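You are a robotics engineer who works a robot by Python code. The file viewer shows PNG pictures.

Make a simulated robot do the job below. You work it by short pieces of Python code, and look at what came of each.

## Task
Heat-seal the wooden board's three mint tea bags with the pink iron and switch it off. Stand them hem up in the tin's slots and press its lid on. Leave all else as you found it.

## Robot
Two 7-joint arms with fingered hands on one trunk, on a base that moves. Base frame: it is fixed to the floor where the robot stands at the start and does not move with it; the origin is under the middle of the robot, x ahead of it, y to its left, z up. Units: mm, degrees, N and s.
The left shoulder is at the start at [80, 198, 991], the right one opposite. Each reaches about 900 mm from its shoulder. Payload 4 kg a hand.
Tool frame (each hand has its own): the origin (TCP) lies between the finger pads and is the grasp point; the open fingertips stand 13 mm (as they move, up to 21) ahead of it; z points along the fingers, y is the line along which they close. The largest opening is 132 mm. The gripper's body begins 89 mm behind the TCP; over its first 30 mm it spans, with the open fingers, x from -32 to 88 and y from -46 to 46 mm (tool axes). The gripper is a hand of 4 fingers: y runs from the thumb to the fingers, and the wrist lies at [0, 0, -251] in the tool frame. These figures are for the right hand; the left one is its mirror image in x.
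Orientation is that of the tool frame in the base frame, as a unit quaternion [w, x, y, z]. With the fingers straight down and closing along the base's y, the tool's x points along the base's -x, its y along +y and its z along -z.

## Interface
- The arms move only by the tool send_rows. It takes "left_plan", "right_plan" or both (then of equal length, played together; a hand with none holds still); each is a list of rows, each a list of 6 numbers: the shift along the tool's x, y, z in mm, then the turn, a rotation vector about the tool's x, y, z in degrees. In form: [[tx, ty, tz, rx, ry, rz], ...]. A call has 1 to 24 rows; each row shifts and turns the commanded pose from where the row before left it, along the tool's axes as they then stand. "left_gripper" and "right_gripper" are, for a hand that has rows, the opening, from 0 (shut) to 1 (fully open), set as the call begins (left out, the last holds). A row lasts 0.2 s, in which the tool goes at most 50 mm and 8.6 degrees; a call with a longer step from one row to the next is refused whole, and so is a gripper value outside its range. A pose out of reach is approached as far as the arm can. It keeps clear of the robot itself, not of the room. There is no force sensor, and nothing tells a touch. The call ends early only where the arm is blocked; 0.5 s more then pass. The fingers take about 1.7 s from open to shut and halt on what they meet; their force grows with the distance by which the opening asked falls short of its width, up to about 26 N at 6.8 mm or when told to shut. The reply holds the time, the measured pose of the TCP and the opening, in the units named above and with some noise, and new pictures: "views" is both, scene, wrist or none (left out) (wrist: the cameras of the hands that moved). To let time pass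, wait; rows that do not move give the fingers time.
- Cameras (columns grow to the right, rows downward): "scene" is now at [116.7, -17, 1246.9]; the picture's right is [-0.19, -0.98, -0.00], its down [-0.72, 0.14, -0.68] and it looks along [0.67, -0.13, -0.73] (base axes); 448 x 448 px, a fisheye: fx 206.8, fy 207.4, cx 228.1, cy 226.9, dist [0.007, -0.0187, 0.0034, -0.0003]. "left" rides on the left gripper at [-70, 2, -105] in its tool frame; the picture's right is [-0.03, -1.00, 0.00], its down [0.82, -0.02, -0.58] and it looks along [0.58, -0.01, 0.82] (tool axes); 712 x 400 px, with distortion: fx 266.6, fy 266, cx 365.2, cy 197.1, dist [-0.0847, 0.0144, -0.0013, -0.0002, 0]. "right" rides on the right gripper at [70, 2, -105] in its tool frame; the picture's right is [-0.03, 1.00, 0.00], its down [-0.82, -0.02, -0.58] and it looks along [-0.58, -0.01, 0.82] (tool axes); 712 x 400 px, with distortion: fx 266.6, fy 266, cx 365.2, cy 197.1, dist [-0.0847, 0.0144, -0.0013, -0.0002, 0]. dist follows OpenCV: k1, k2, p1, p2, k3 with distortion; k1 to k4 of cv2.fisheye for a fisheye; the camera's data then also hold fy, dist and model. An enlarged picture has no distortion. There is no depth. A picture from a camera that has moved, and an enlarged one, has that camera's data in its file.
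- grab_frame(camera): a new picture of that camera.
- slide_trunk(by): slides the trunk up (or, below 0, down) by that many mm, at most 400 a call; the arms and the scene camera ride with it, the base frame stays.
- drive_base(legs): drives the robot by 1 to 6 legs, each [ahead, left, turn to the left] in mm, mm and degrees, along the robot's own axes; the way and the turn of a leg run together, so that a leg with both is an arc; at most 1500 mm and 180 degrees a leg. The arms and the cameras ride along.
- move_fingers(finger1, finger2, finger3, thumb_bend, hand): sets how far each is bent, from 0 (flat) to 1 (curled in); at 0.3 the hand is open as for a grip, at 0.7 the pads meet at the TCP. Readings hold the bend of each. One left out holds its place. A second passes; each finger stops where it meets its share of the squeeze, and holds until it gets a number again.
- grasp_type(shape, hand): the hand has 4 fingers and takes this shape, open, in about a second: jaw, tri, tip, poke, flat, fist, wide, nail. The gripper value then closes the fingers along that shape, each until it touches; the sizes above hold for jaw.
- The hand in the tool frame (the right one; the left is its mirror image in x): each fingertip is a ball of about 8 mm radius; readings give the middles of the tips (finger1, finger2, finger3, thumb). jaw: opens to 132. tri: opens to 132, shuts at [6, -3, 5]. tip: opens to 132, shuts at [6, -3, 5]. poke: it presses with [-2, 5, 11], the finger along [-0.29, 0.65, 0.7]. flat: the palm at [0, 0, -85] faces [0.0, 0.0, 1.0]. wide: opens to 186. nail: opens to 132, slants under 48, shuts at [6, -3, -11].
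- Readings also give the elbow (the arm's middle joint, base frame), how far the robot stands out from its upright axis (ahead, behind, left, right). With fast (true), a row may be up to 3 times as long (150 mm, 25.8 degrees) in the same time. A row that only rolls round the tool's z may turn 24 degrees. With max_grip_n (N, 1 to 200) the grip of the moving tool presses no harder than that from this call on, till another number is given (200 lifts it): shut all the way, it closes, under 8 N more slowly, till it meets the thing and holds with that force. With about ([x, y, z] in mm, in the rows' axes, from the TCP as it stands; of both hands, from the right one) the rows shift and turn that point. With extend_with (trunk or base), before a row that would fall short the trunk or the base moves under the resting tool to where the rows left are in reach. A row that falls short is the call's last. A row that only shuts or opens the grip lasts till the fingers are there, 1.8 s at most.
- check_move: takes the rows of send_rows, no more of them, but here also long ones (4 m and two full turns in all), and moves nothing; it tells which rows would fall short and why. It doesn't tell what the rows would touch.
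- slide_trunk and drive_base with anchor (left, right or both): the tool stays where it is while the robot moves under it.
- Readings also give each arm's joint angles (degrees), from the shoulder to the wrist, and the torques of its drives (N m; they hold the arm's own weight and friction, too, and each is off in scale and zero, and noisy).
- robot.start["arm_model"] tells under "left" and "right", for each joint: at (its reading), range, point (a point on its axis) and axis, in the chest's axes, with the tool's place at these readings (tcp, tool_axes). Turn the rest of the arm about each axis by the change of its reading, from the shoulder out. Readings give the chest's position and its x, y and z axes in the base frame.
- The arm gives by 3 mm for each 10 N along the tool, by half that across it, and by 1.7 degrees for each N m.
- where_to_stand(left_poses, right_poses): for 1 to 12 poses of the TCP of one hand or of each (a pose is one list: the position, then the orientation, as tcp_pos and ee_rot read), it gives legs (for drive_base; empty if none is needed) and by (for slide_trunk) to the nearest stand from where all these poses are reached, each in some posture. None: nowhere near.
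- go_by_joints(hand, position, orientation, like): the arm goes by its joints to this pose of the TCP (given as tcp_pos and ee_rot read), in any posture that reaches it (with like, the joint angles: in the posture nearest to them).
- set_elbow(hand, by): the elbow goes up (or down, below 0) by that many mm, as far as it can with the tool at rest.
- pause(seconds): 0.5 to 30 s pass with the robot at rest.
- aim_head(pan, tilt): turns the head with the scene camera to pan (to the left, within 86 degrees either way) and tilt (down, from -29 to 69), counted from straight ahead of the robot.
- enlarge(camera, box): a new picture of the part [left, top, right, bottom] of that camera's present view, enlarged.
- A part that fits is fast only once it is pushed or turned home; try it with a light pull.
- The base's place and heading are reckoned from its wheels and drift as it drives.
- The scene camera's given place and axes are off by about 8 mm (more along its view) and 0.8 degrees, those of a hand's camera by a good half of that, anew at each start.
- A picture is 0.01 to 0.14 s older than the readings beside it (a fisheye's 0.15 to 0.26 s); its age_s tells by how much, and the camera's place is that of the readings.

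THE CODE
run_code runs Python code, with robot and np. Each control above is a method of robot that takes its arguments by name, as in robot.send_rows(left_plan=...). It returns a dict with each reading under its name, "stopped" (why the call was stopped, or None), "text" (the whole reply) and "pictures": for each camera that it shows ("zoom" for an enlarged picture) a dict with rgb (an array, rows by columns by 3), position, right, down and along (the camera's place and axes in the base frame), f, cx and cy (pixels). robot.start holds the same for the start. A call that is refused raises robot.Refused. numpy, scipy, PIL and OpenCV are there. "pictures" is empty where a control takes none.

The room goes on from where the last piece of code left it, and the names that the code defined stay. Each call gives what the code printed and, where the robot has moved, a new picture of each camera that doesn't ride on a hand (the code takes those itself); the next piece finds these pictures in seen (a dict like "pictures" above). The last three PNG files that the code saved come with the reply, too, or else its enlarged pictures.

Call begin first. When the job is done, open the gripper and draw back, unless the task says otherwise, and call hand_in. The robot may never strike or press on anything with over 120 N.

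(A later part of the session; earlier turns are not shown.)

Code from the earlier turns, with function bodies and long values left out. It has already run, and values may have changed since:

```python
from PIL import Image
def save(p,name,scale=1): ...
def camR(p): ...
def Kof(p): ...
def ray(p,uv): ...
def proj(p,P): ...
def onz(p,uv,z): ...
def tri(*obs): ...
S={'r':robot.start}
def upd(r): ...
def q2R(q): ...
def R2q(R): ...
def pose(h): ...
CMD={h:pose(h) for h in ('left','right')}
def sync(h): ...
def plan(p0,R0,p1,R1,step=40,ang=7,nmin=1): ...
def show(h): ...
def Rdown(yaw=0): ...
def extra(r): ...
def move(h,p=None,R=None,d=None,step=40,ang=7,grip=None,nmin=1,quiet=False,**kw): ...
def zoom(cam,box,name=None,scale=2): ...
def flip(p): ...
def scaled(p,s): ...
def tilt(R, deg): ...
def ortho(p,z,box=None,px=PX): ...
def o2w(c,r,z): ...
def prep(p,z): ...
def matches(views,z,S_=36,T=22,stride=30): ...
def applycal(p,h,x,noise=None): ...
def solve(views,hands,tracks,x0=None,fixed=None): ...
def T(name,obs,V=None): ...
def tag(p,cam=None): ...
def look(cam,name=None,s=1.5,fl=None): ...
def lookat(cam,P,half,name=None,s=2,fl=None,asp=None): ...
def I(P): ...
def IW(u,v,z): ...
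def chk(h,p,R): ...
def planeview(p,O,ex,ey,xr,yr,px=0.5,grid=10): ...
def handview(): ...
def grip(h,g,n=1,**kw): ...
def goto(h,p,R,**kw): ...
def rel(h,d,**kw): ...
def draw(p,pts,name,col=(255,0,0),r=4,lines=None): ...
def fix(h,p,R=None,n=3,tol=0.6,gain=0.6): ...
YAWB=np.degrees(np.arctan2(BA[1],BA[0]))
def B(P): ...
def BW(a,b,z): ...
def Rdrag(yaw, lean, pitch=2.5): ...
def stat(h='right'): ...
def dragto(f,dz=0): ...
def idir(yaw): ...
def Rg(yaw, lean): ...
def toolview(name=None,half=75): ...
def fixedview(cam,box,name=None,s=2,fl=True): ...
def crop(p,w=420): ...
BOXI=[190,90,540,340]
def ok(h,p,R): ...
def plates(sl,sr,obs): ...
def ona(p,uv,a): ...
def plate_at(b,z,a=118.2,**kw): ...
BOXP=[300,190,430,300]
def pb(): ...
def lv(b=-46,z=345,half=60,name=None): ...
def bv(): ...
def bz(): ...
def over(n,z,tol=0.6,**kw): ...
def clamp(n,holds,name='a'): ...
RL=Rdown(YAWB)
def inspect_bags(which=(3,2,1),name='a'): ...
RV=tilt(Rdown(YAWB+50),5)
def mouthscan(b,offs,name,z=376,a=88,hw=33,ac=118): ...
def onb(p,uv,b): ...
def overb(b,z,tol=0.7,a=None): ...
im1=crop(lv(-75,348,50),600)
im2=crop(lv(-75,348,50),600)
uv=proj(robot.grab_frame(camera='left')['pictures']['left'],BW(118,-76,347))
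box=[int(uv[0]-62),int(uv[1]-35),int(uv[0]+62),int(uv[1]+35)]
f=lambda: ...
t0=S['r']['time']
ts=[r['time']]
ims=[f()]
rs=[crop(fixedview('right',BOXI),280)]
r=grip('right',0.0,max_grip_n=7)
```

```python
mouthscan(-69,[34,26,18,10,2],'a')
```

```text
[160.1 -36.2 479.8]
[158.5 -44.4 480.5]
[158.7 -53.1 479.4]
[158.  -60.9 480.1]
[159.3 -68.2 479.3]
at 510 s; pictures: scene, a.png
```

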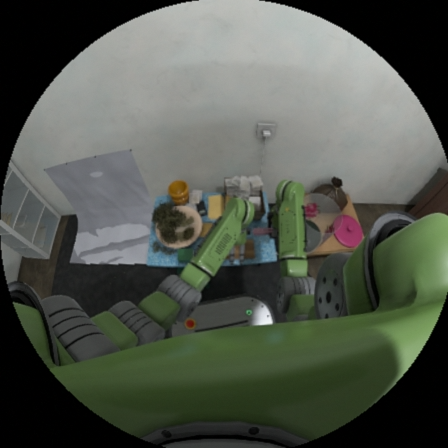

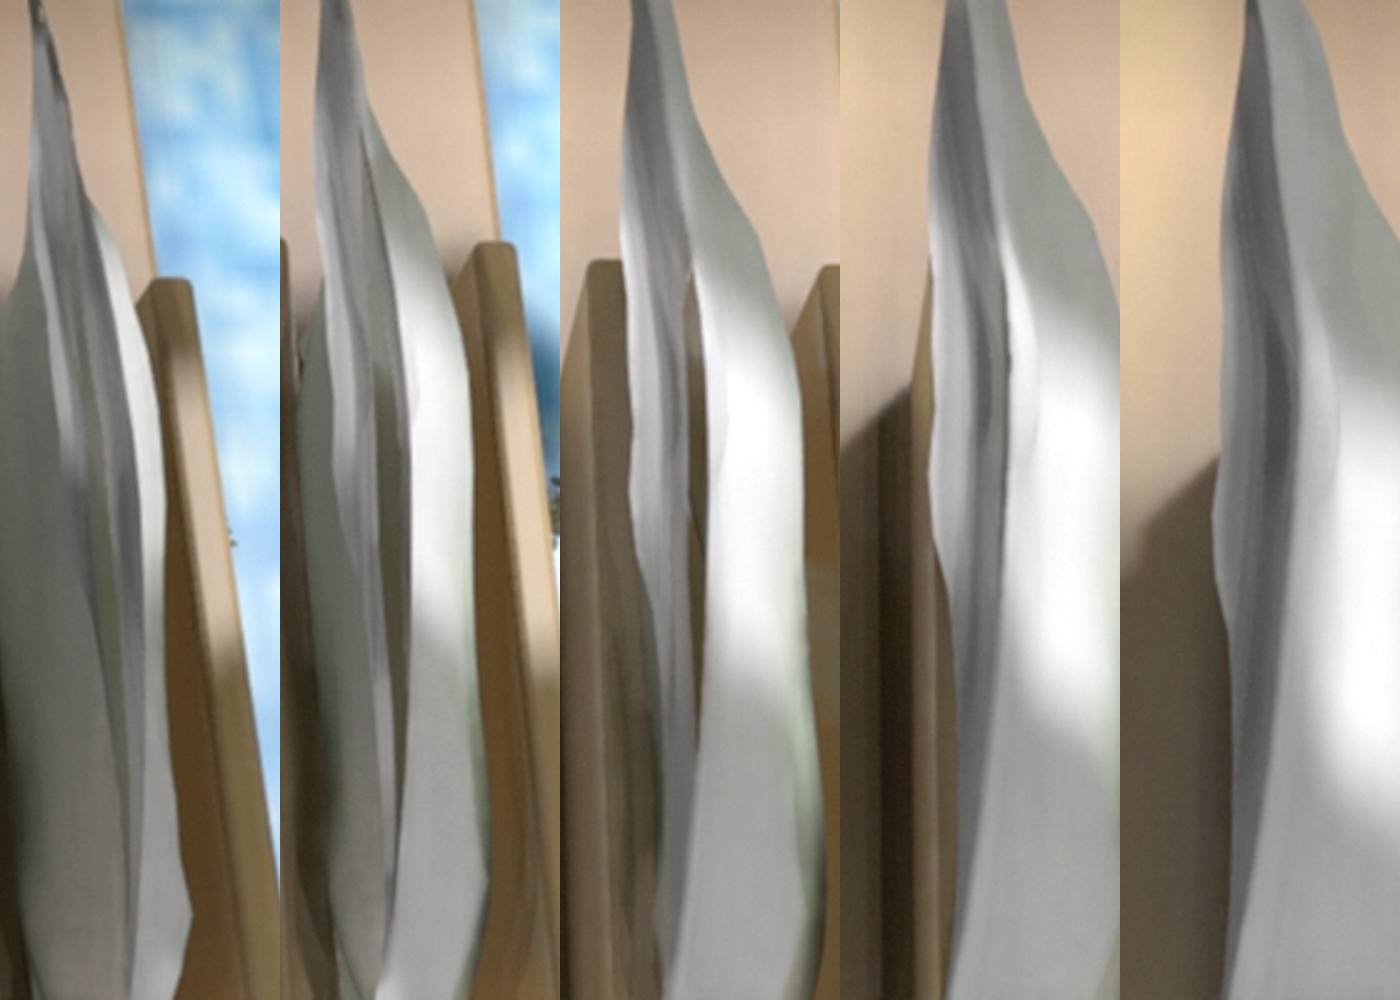

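```python
def hemview(b,o,z=380,a=72,ac=118,w=210):
    move('left',BW(a,b+o+2.5,z),RL,quiet=True)
    p=robot.grab_frame(camera='left')['pictures']['left']
    uv=proj(p,BW(ac,b,352))
    v=min(uv[1],400-66)
    zz=robot.enlarge(camera='left',box=[int(uv[0]-116),int(v-65),int(uv[0]+116),int(v+65)])['pictures']['zoom']
    if zz['down'][2]>0: zz=flip(zz)
    im=np.asarray(Image.fromarray(np.ascontiguousarray(zz['rgb'])).resize((1958,1100),Image.BICUBIC))
    c=im[:,979-w//2:979+w//2].astype(float)
    return np.clip(255*(c/np.percentile(c,99))**0.8,0,255).astype(np.uint8)
ims=[hemview(-69,32),hemview(-69,22),hemview(-47,3),hemview(-47,-6),hemview(-15,-4),hemview(-15,-12)]
Image.fromarray(np.hstack(ims)).save('a.png')
```

```text
at 514 s; pictures: scene, a.png
```

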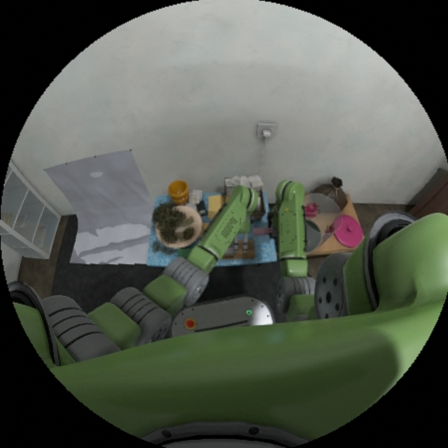

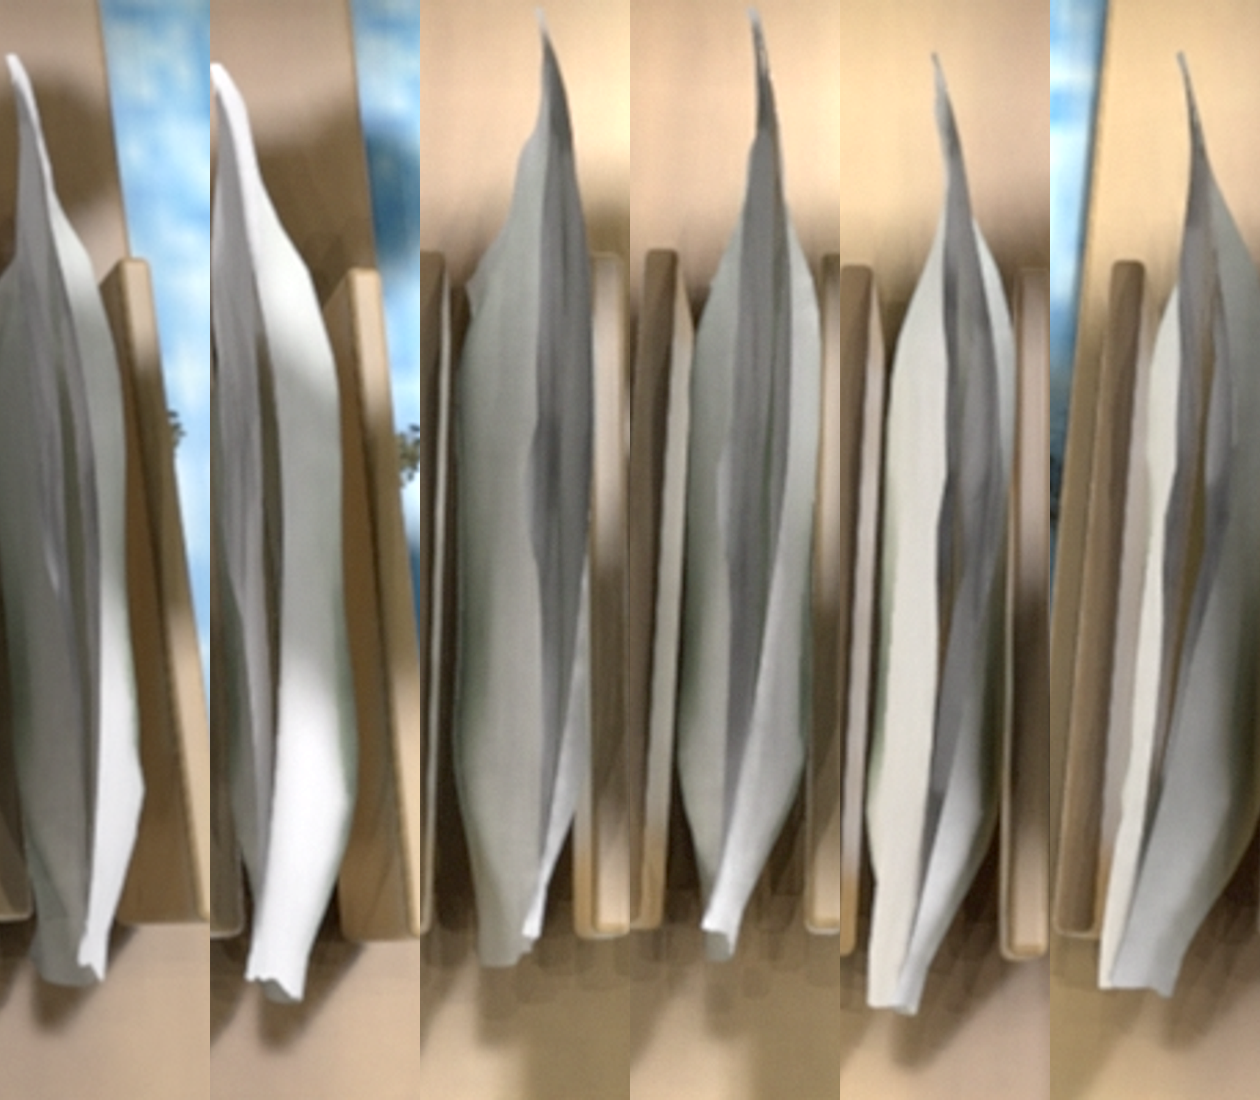

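```python
RE=Rdown(YAWB-90)
move('left',BW(118,-87,410),RL,quiet=True)
print(ok('left',BW(118,-87,410),RE))
move('left',BW(118,-87,410),RE,grip=66/132)
fix('left',BW(118,-87,385),RE,n=3,tol=0.8,gain=0.7) if False else move('left',BW(118,-87,380),RE)
look('left','l')
p=lookat('left',BW(118,-69,352),50,'a')
```

```text
(True, 'every row is in reach')
["left joints allow a turn about the tool's z of: [70.0, -280.0]"]
left t 517.9 pos [609.7 -89.4 410.6] err [0.3 2.8 0.6] rot err [-0.1 -0.1 -0.4] open 66.2
["left joints allow a turn about the tool's z of: [70.0, -270.0]"]
left t 518.5 pos [609.6 -91.5 380.1] err [0.2 0.7 0.1] rot err [-0.1  0.  -0.3] open 66.2
at 518 s; pictures: scene, l.png, a.png
```

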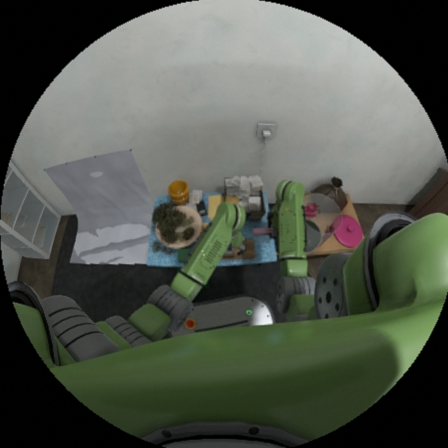

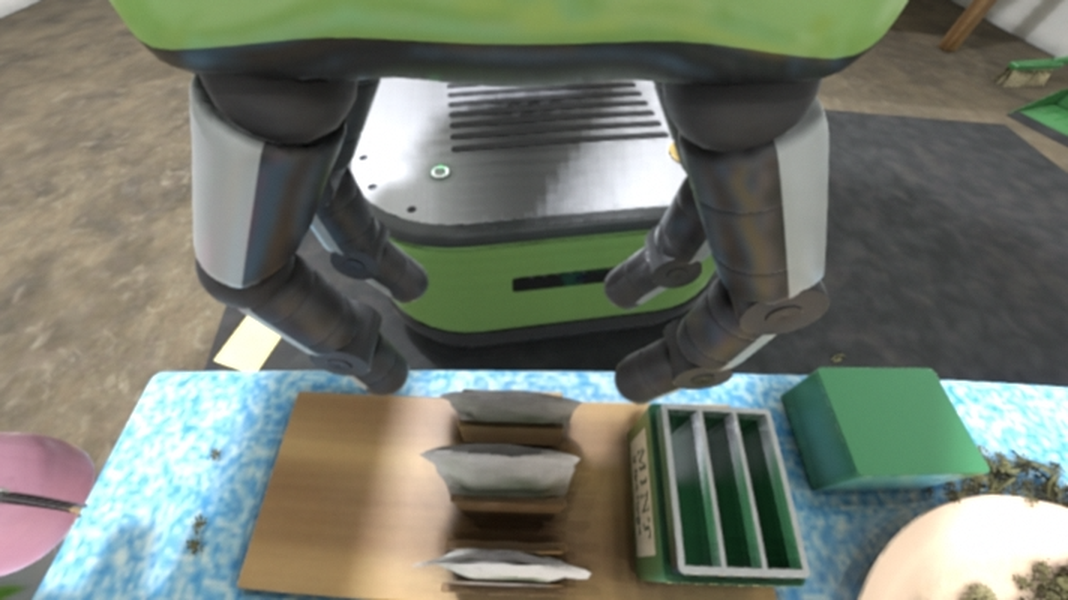

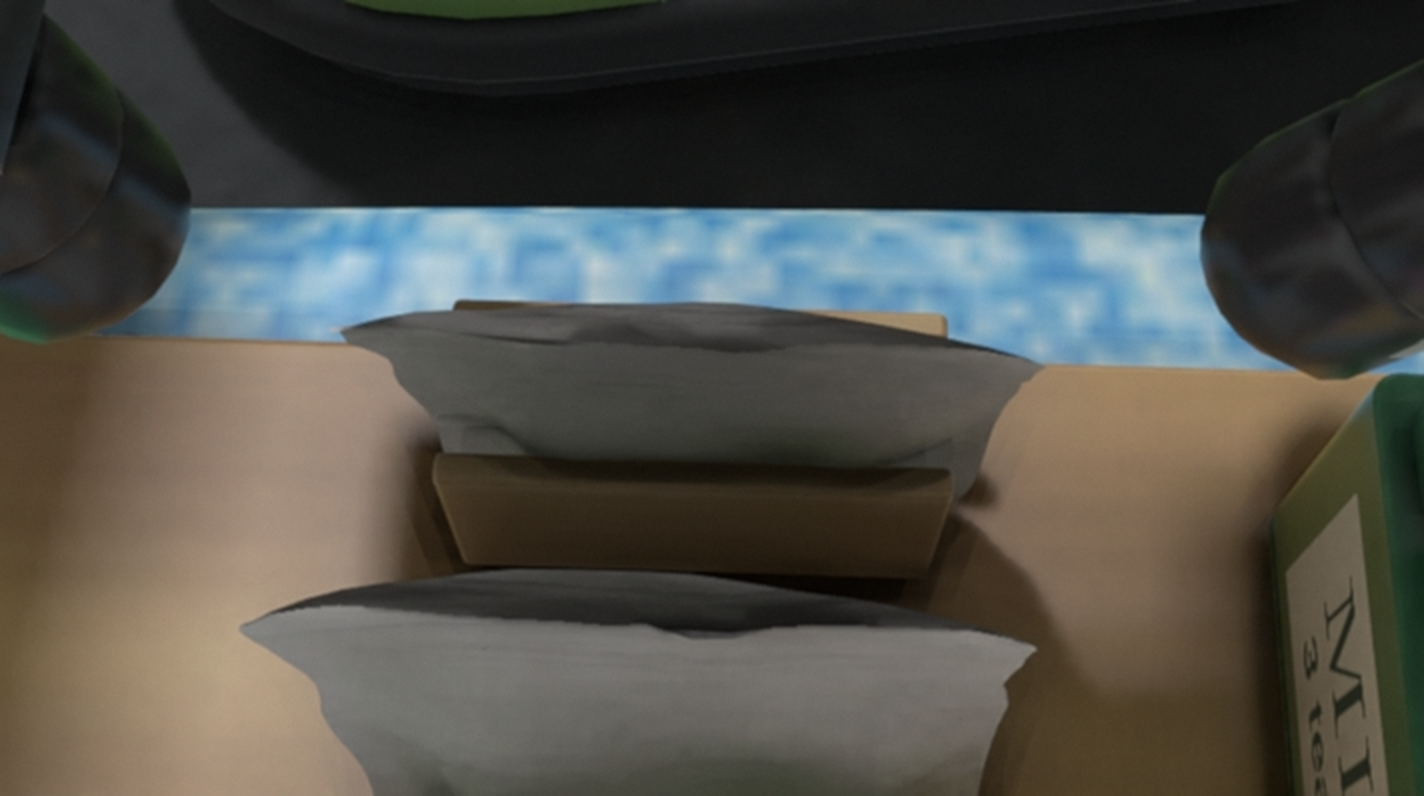

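```python
for uv in [(343,330),(1043,368),(243,628),(1037,650)]:
    print(B(onz(p,uv,353.5)))
print(B(pose('left')[0]),S['r']['left_fingertips'])
move('left',BW(118,-89,352),RE,step=10)
print(B(pose('left')[0]))
p=lookat('left',BW(118,-71,350),45,'a')
```

```text
[ 92.7 -71.2 353.5]
[144.4 -69.7 353.5]
[ 88.8 -50.  353.5]
[142.7 -49.9 353.5]
[118.7 -86.9 380.1] [[-18.0, 41.0, 4.7], [17.6, 40.5, 5.4], [18.8, -41.2, 4.9], [-18.0, -42.9, 5.3]]
["left joints allow a turn about the tool's z of: [80.0, -270.0]"]
left t 519.5 pos [608.8 -90.9 351.5] err [ 1.4  1.  -0.5] rot err [-0.1  0.  -0.3] open 66.2
[119.2 -87.8 351.5]
at 520 s; pictures: scene, a.png
```

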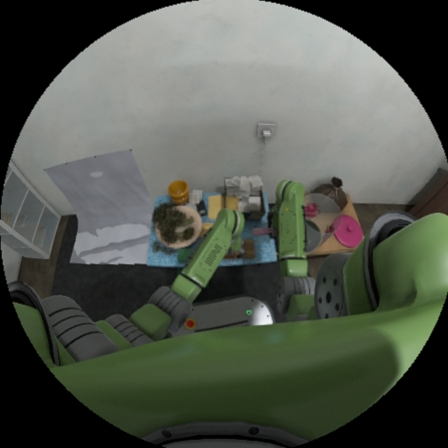

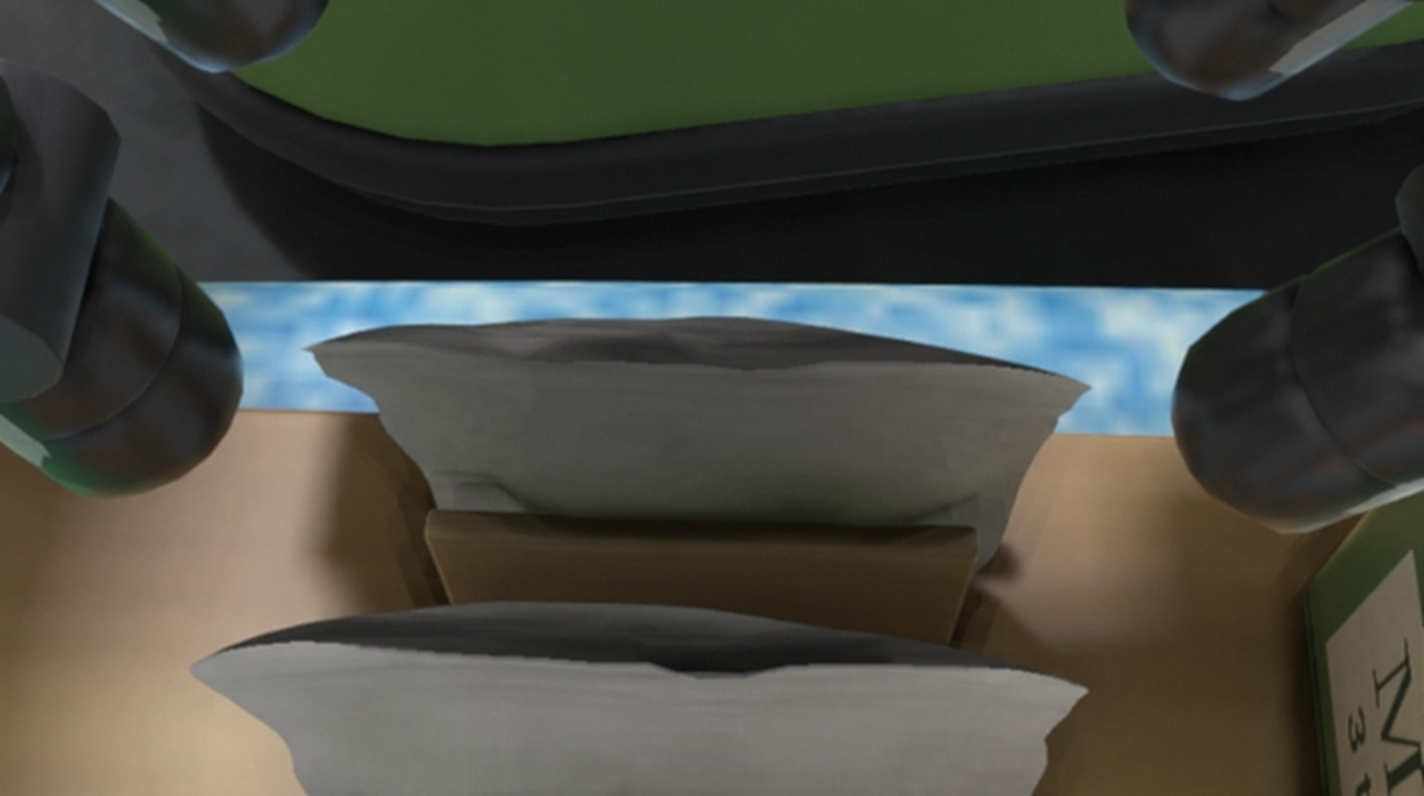

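```python
ims=[]
for o in (54,50,46.5):
    r=grip('left',o/132,n=3)
    z=lookat('left',BW(118,-71,350),45,None)
    ims.append(z['rgb'][230:560])
Image.fromarray(np.vstack(ims)).save('a.png')
```

```text
open 53.0 bend [0.54, 0.54, 0.54, 0.54] [[-18.6, 34.8, 4.7], [17.1, 34.6, 4.6], [17.5, -35.0, 5.3], [-18.1, -35.1, 5.0]] []
open 49.5 bend [0.55, 0.55, 0.55, 0.55] [[-17.9, 32.5, 4.7], [18.6, 32.3, 5.2], [18.4, -31.5, 4.7], [-18.8, -32.6, 4.9]] []
open 47.1 bend [0.56, 0.56, 0.56, 0.56] [[-17.5, 30.0, 4.9], [18.0, 30.4, 5.1], [17.9, -30.9, 5.2], [-18.0, -31.5, 4.4]] []
at 523 s; pictures: scene, a.png
```

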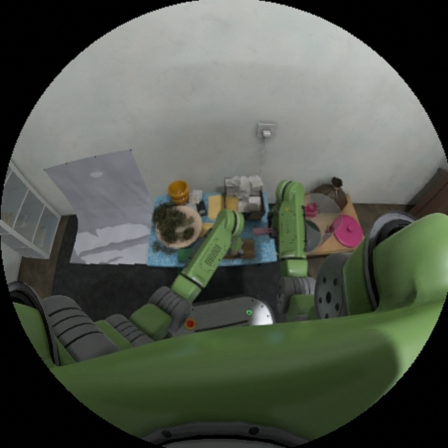

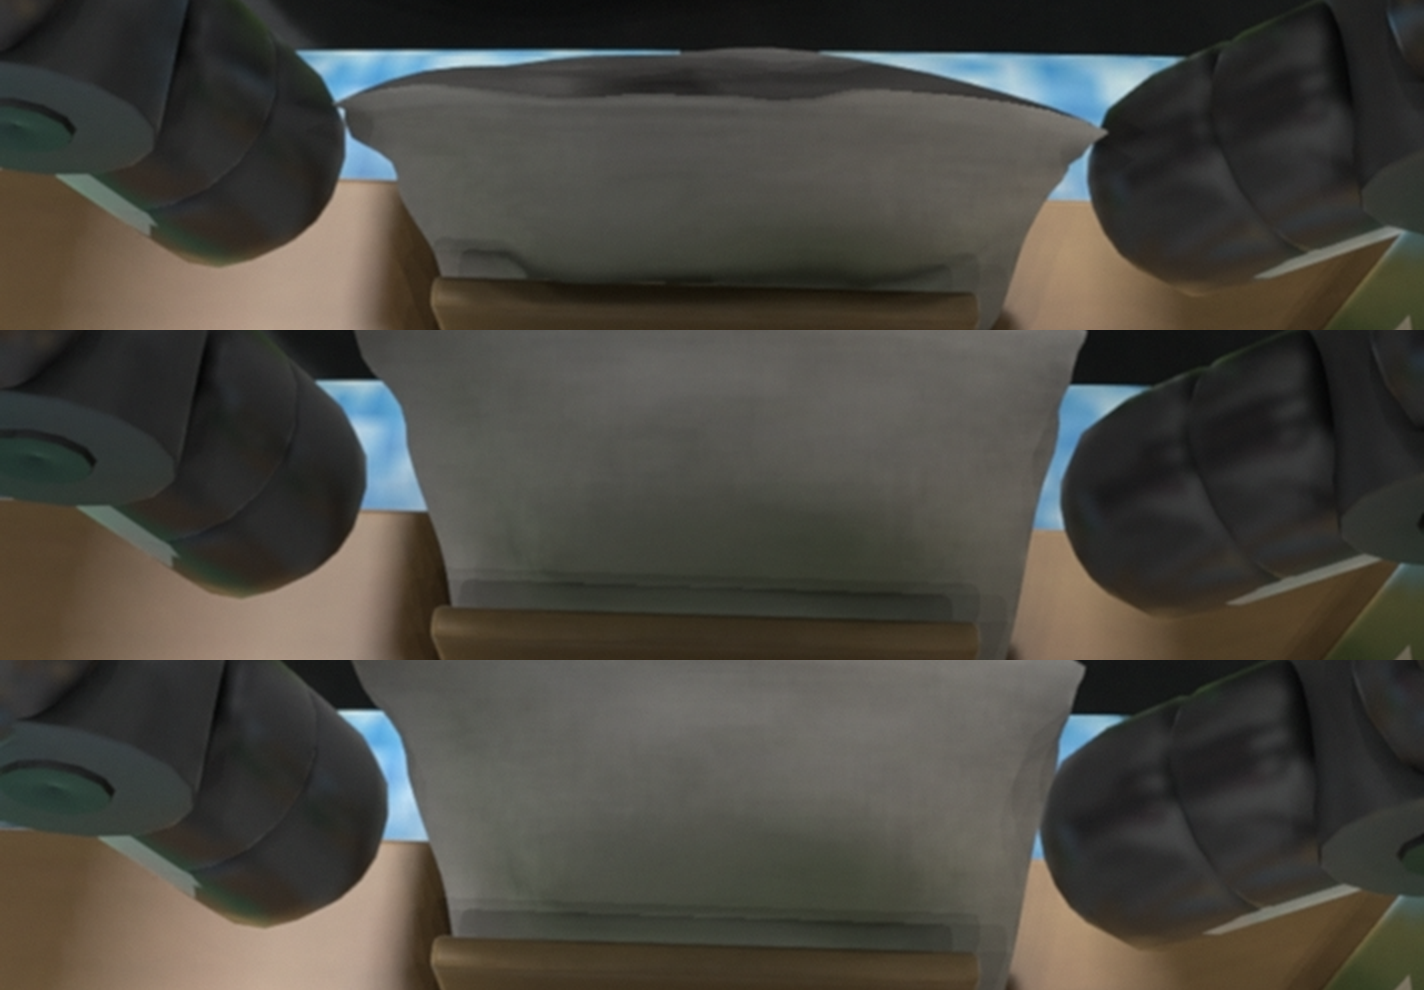

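```python
r=grip('left',66/132,n=2)
p=lookat('left',BW(118,-80,345),50,'a')
look('left','l')
```

```text
open 65.6 bend [0.5, 0.5, 0.5, 0.5] [[-17.8, 40.7, 4.9], [18.3, 41.4, 5.3], [19.0, -40.5, 5.4], [-18.0, -41.3, 4.6]] []
at 524 s; pictures: scene, a.png, l.png
```

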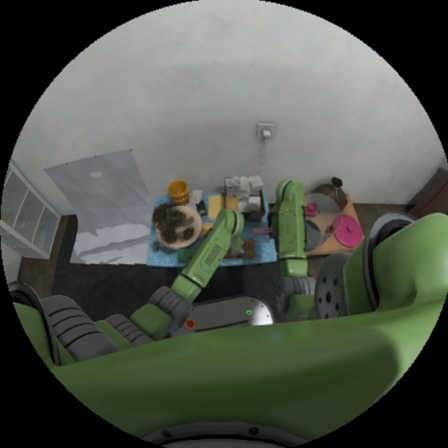

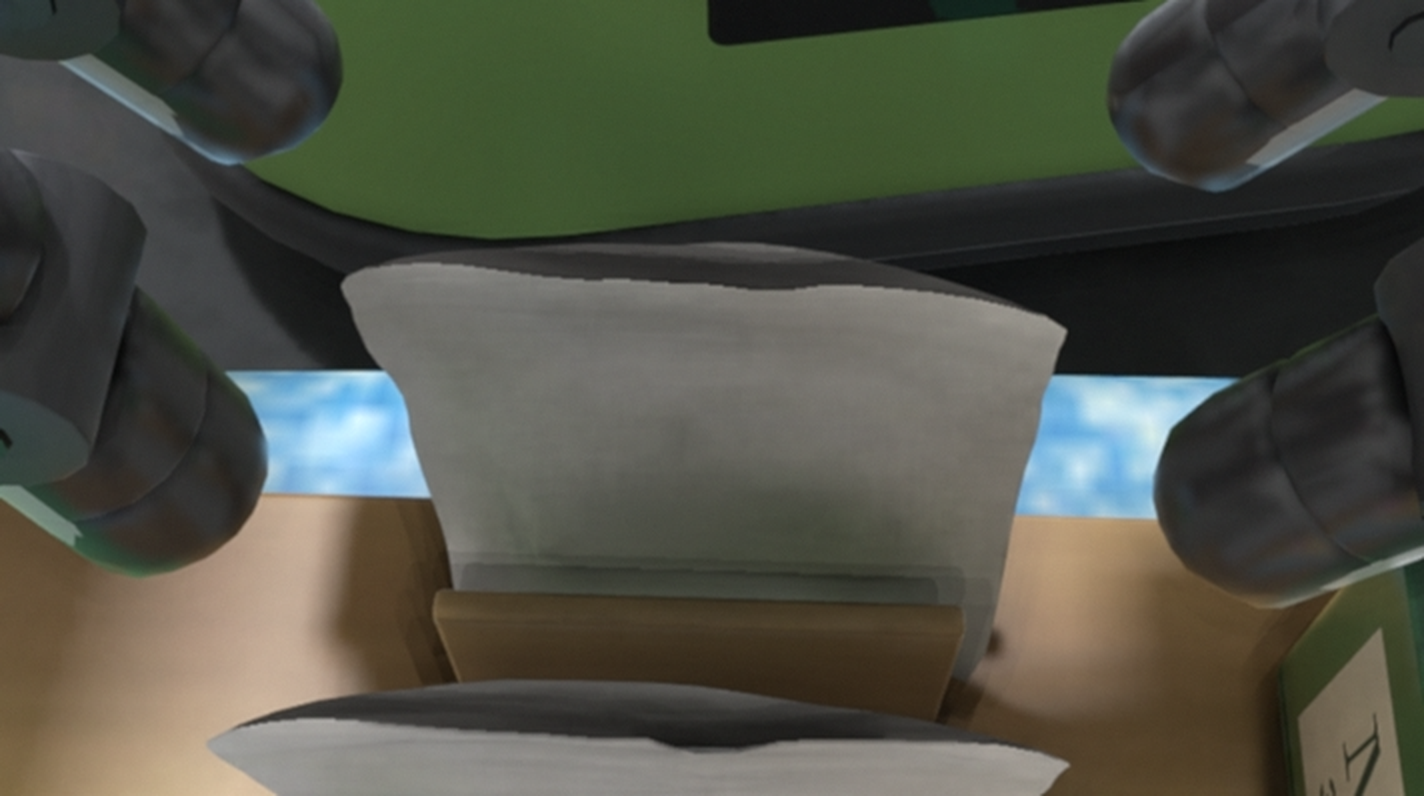

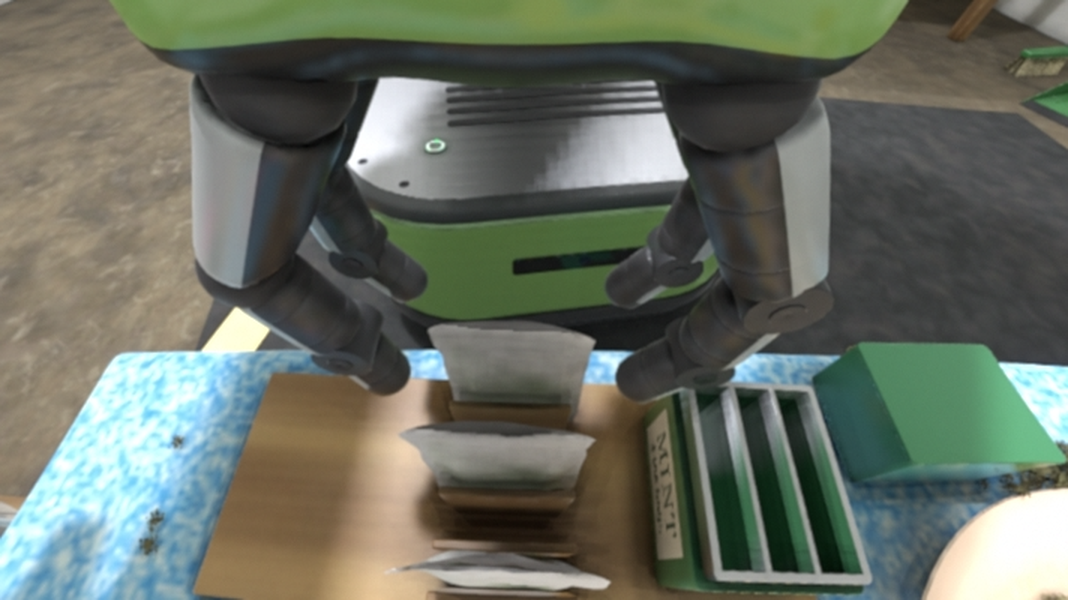

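```python
cs=[B(onz(p,uv,353)) for uv in [(343,287),(1067,332)]];print(cs)
bt=np.mean([c[1] for c in cs]);at=np.mean([c[0] for c in cs])
be=bt+(353-343)*0.14
e=CMD['left'][0]-pose('left')[0]
move('left',BW(at,be-18,348.5)+e*0.5,RE,step=10)
print(B(pose('left')[0]),be)
p=lookat('left',BW(118,be,345),45,'a')
```

```text
[array([ 92.6, -83.9, 353. ]), array([145.4, -81.6, 353. ])]
["left joints allow a turn about the tool's z of: [80.0, -260.0]"]
left t 525.0 pos [596.9 -88.9 346.6] err [ 0.2  0.8 -2.1] rot err [-0.1 -0.1 -0.3] open 65.6
[119.2 -99.8 346.6] -81.3594631356186
at 525 s; pictures: scene, a.png
```

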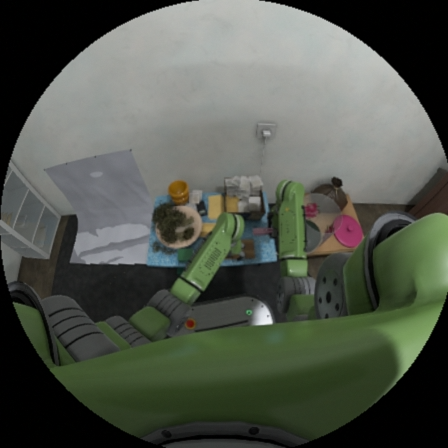

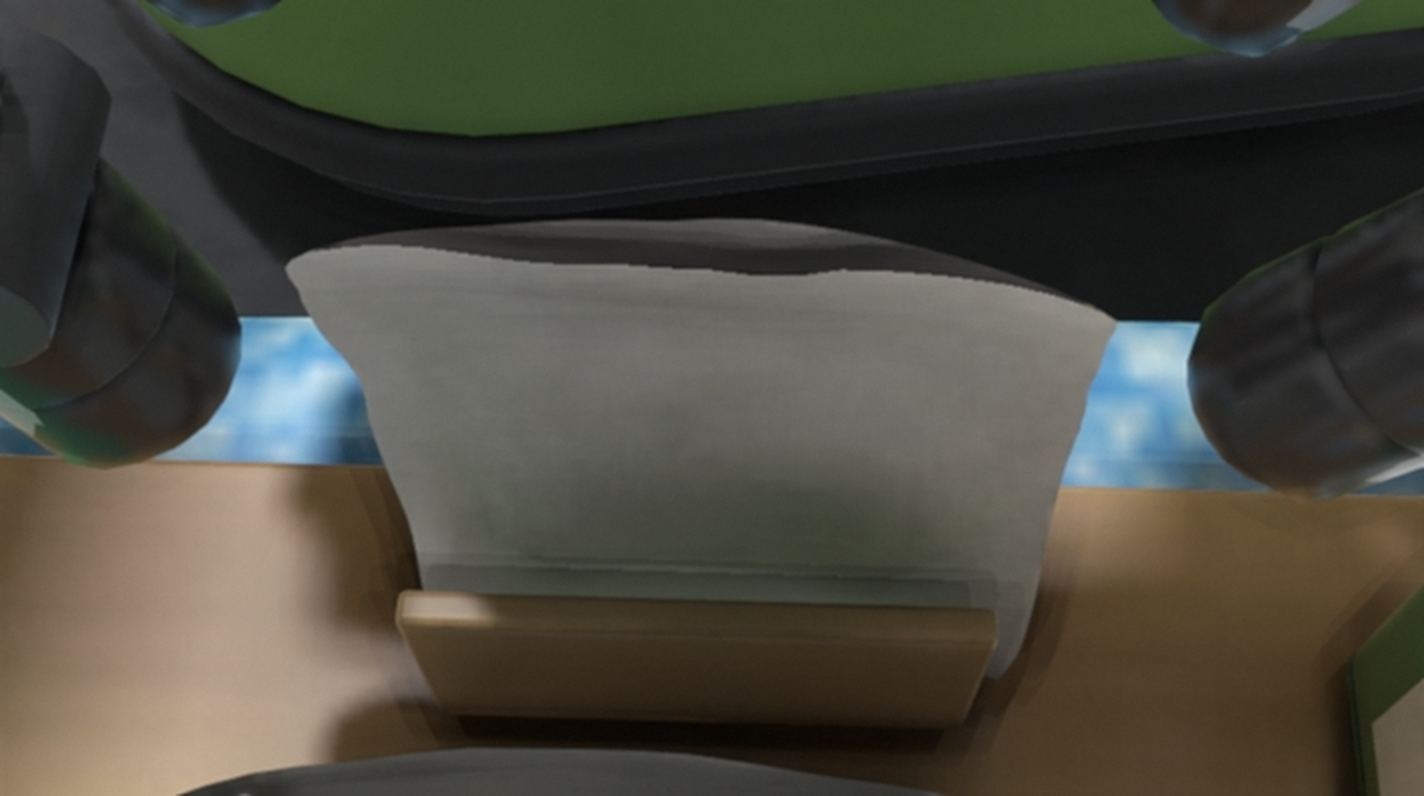

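```python
ims=[]
for o in (52,48.5,45):
    r=grip('left',o/132,n=3)
    z=lookat('left',BW(118,be,345),45,None)
    ims.append(z['rgb'][100:480])
Image.fromarray(np.vstack(ims)).save('a.png')
```

```text
open 51.4 bend [0.54, 0.54, 0.55, 0.54] [[-17.6, 33.9, 5.1], [17.6, 33.8, 5.6], [17.8, -33.6, 5.1], [-17.6, -33.6, 4.6]] []
open 25.4 bend [0.64, 0.65, 0.65, 0.62] [[-18.1, 17.5, 4.2], [18.1, 18.2, 4.1], [17.8, -18.6, 3.1], [-17.5, -18.9, 4.6]] []
open 44.1 bend [0.56, 0.57, 0.57, 0.57] [[-17.7, 29.9, 5.5], [17.6, 29.6, 4.9], [18.5, -29.5, 5.3], [-18.3, -30.2, 4.8]] []
at 529 s; pictures: scene, a.png
```

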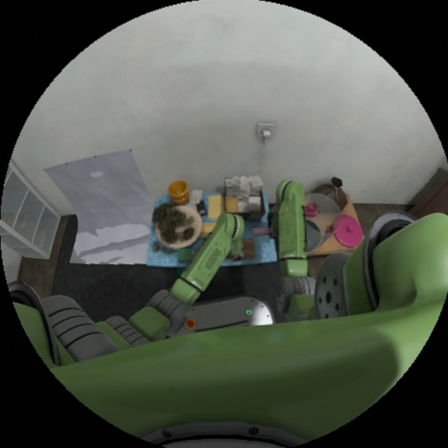

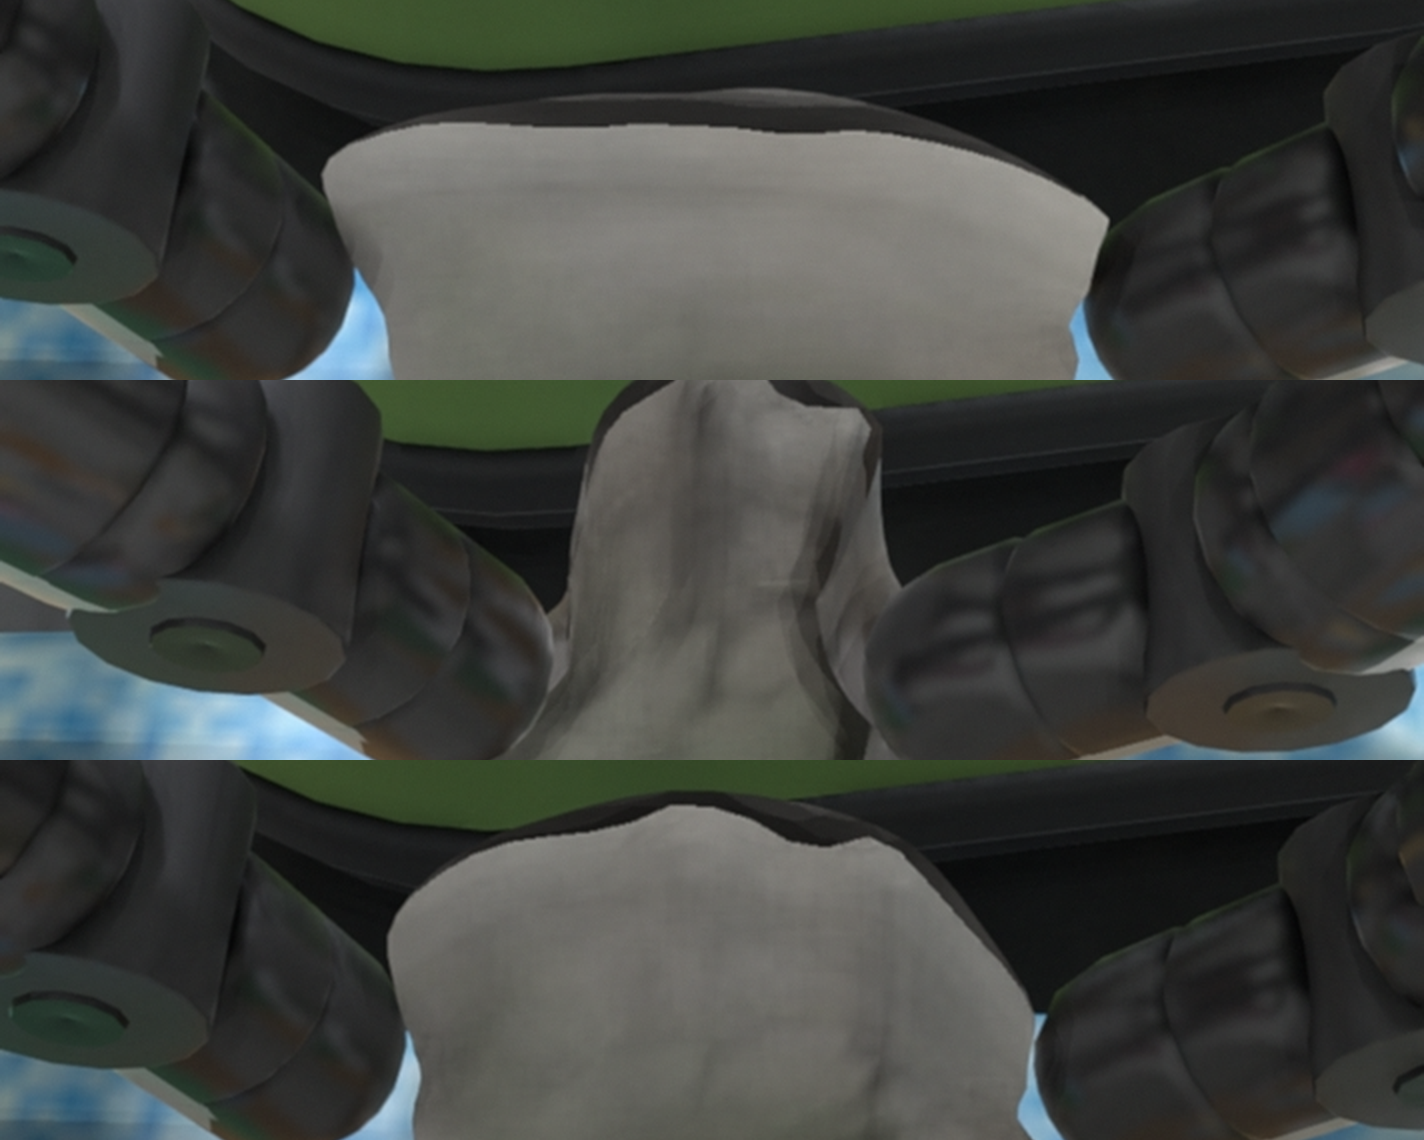

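```python
r=grip('left',72/132,n=3)
p=lookat('left',BW(118,-85,345),55,'a')
move('left',BW(118,-110,385),RE,step=10,quiet=True)
move('left',BW(118,-150,385),RE,quiet=True)
p2=lookat('left',BW(118,-85,345),50,'b')
```

```text
open 71.3 bend [0.48, 0.49, 0.48, 0.48] [[-17.8, 42.9, 4.9], [18.6, 43.0, 4.9], [17.7, -43.7, 4.7], [-18.5, -43.3, 4.1]] []
at 532 s; pictures: scene, a.png, b.png
```

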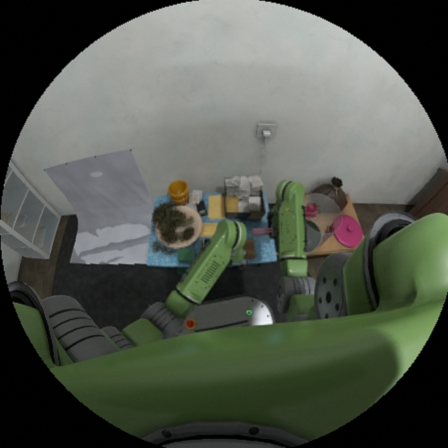

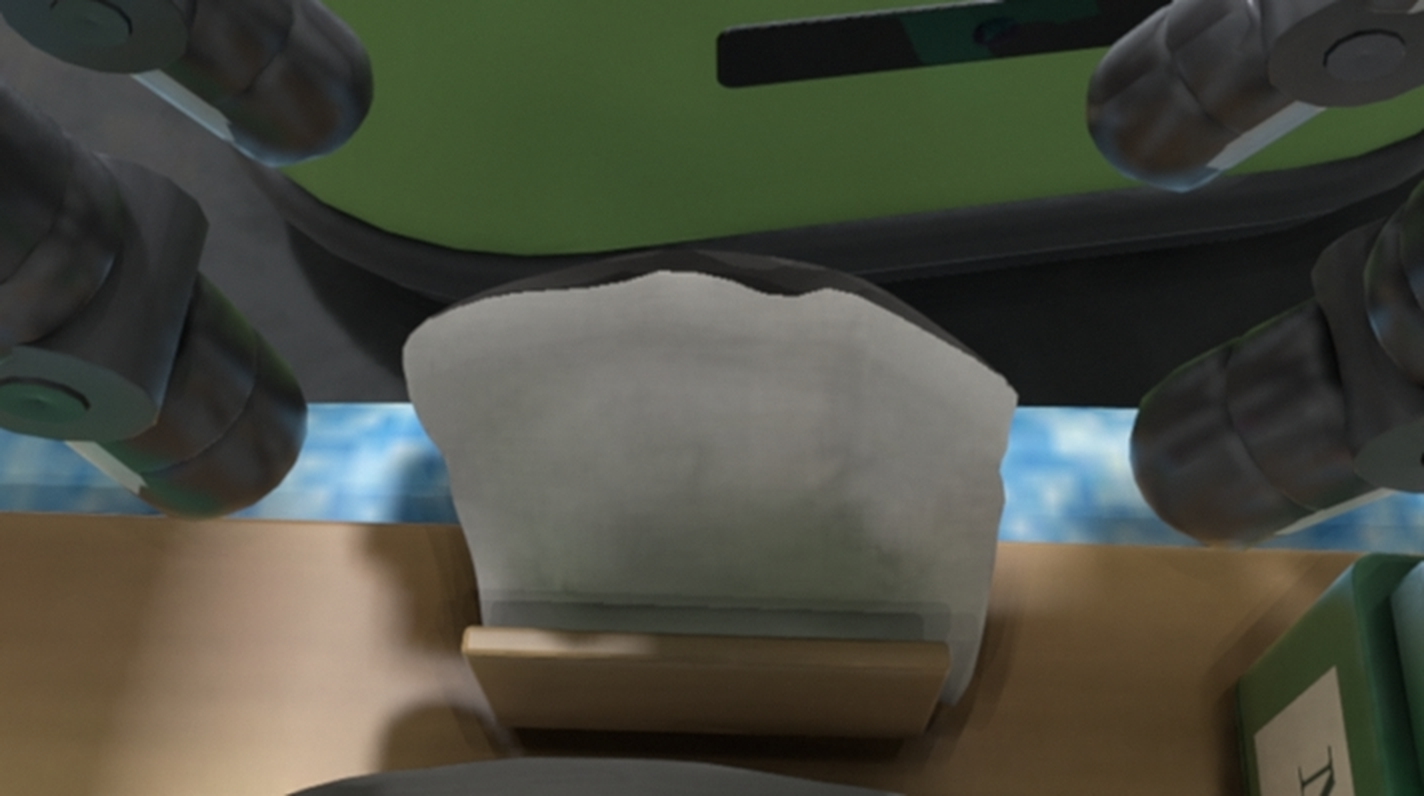

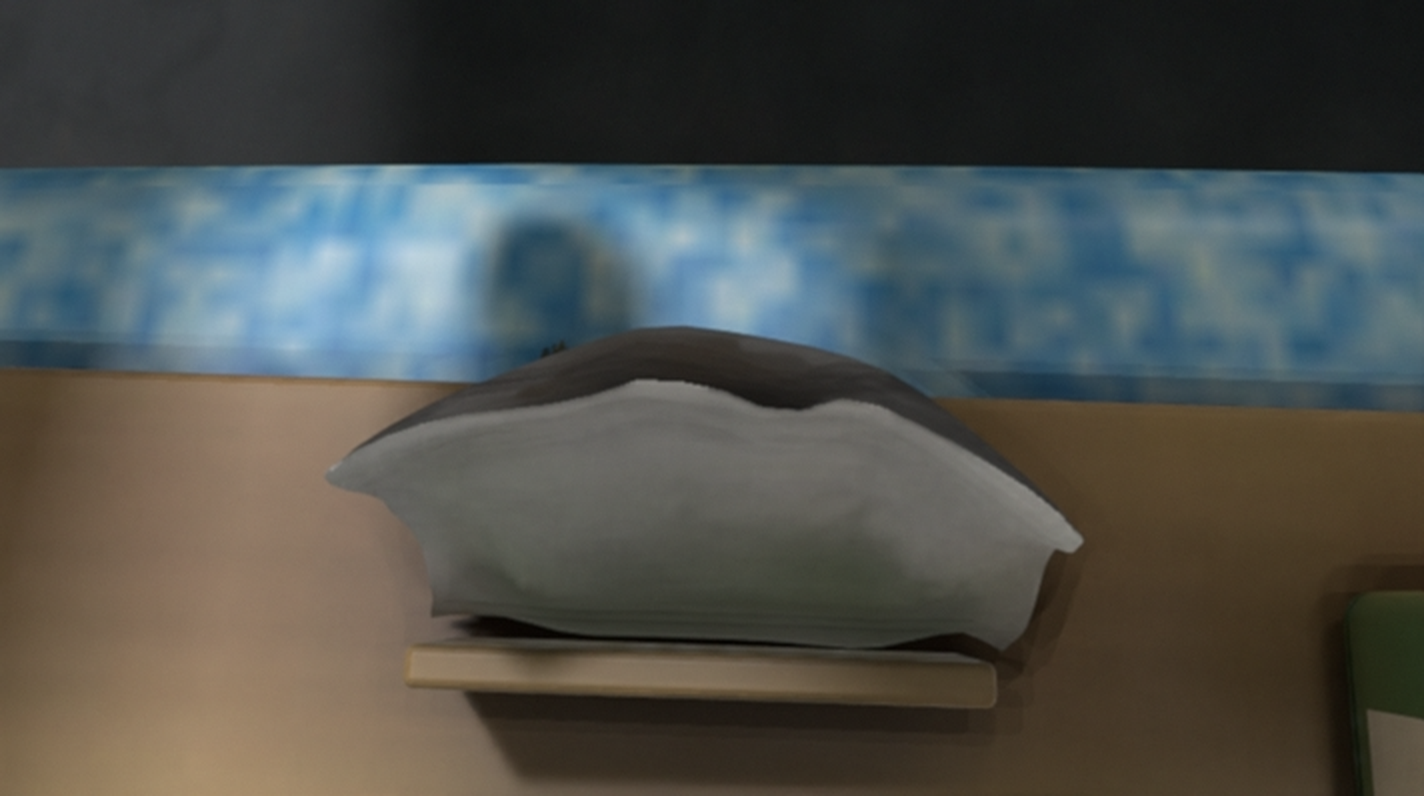

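```python
ims=[]
for b in (-170,-183,-196):
    move('left',BW(118,b,385),RE,quiet=True)
    z=lookat('left',BW(118,-89,350),45,None)
    c=z['rgb'][230:600].astype(float)
    ims.append(np.clip(255*(c/np.percentile(c,99))**0.7,0,255).astype(np.uint8));print(B(z['position']))
Image.fromarray(np.vstack(ims)).save('a.png')
```

```text
[120.9 -99.3 496.6]
[ 122.  -114.1  496.9]
[ 121.8 -127.5  496.7]
at 534 s; pictures: scene, a.png
```

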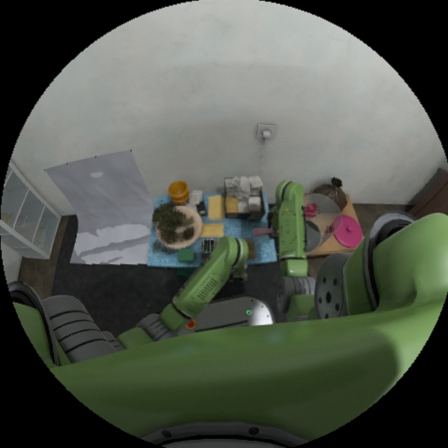

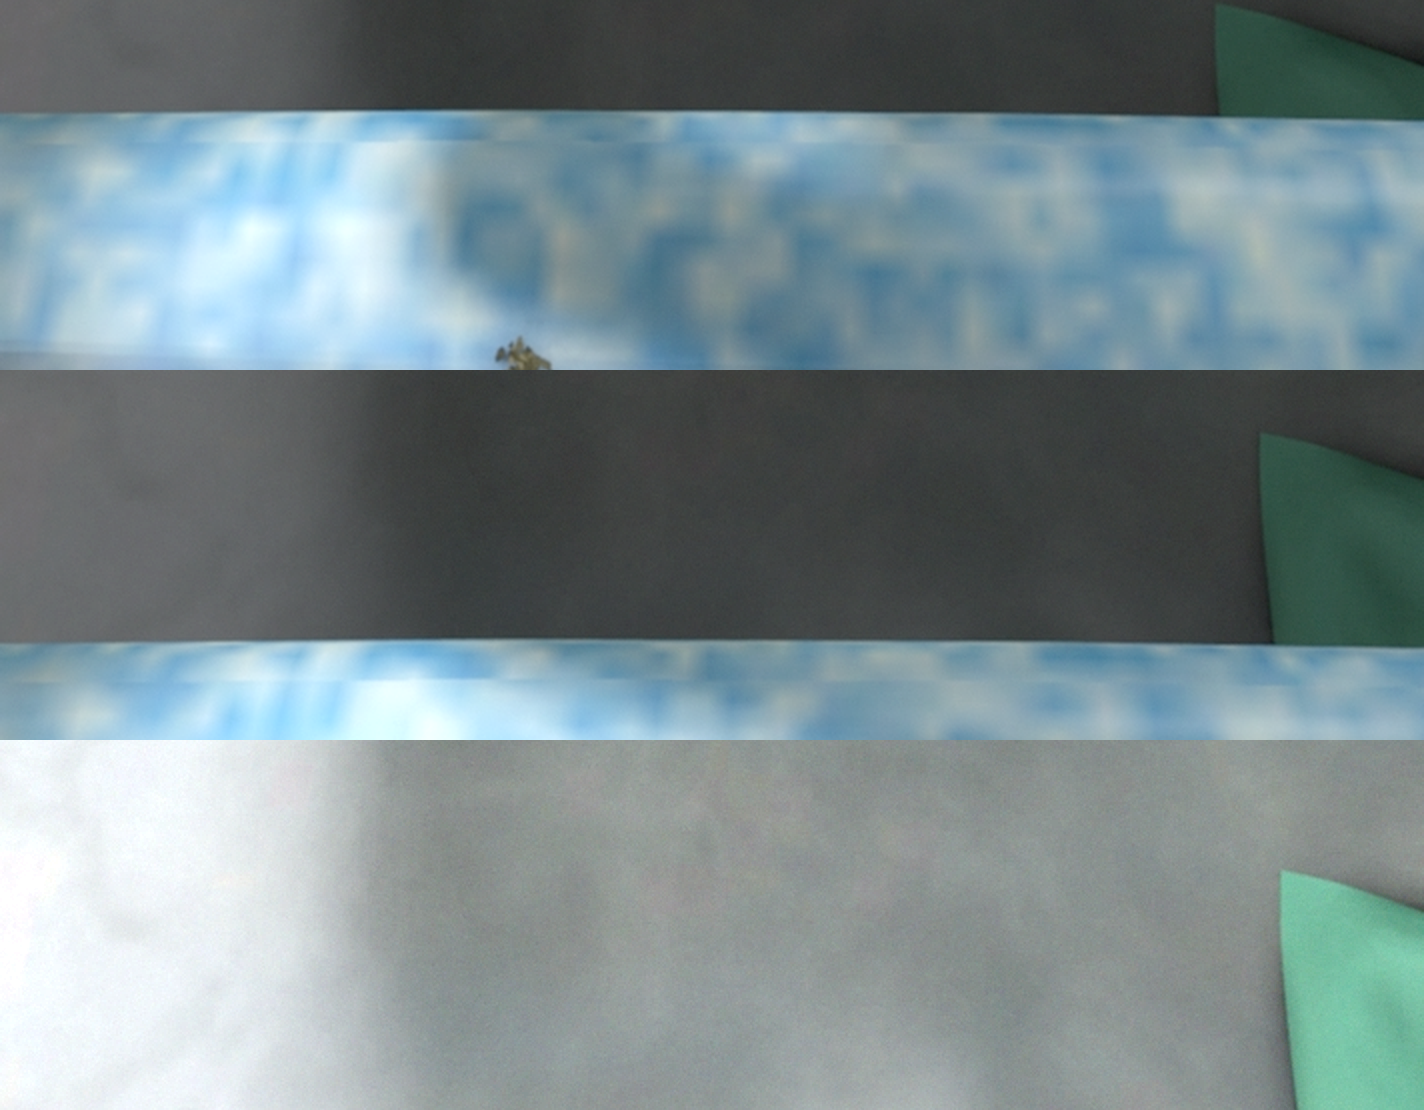

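```python
move('left',BW(110,-130,395),RL,quiet=True,grip=1.0)
ims=[hemview(-88,o,z=385,w=340) for o in (-14,-24,-34,-44)]
Image.fromarray(np.hstack(ims)).save('a.png')
```

```text
at 540 s; pictures: scene, a.png
```

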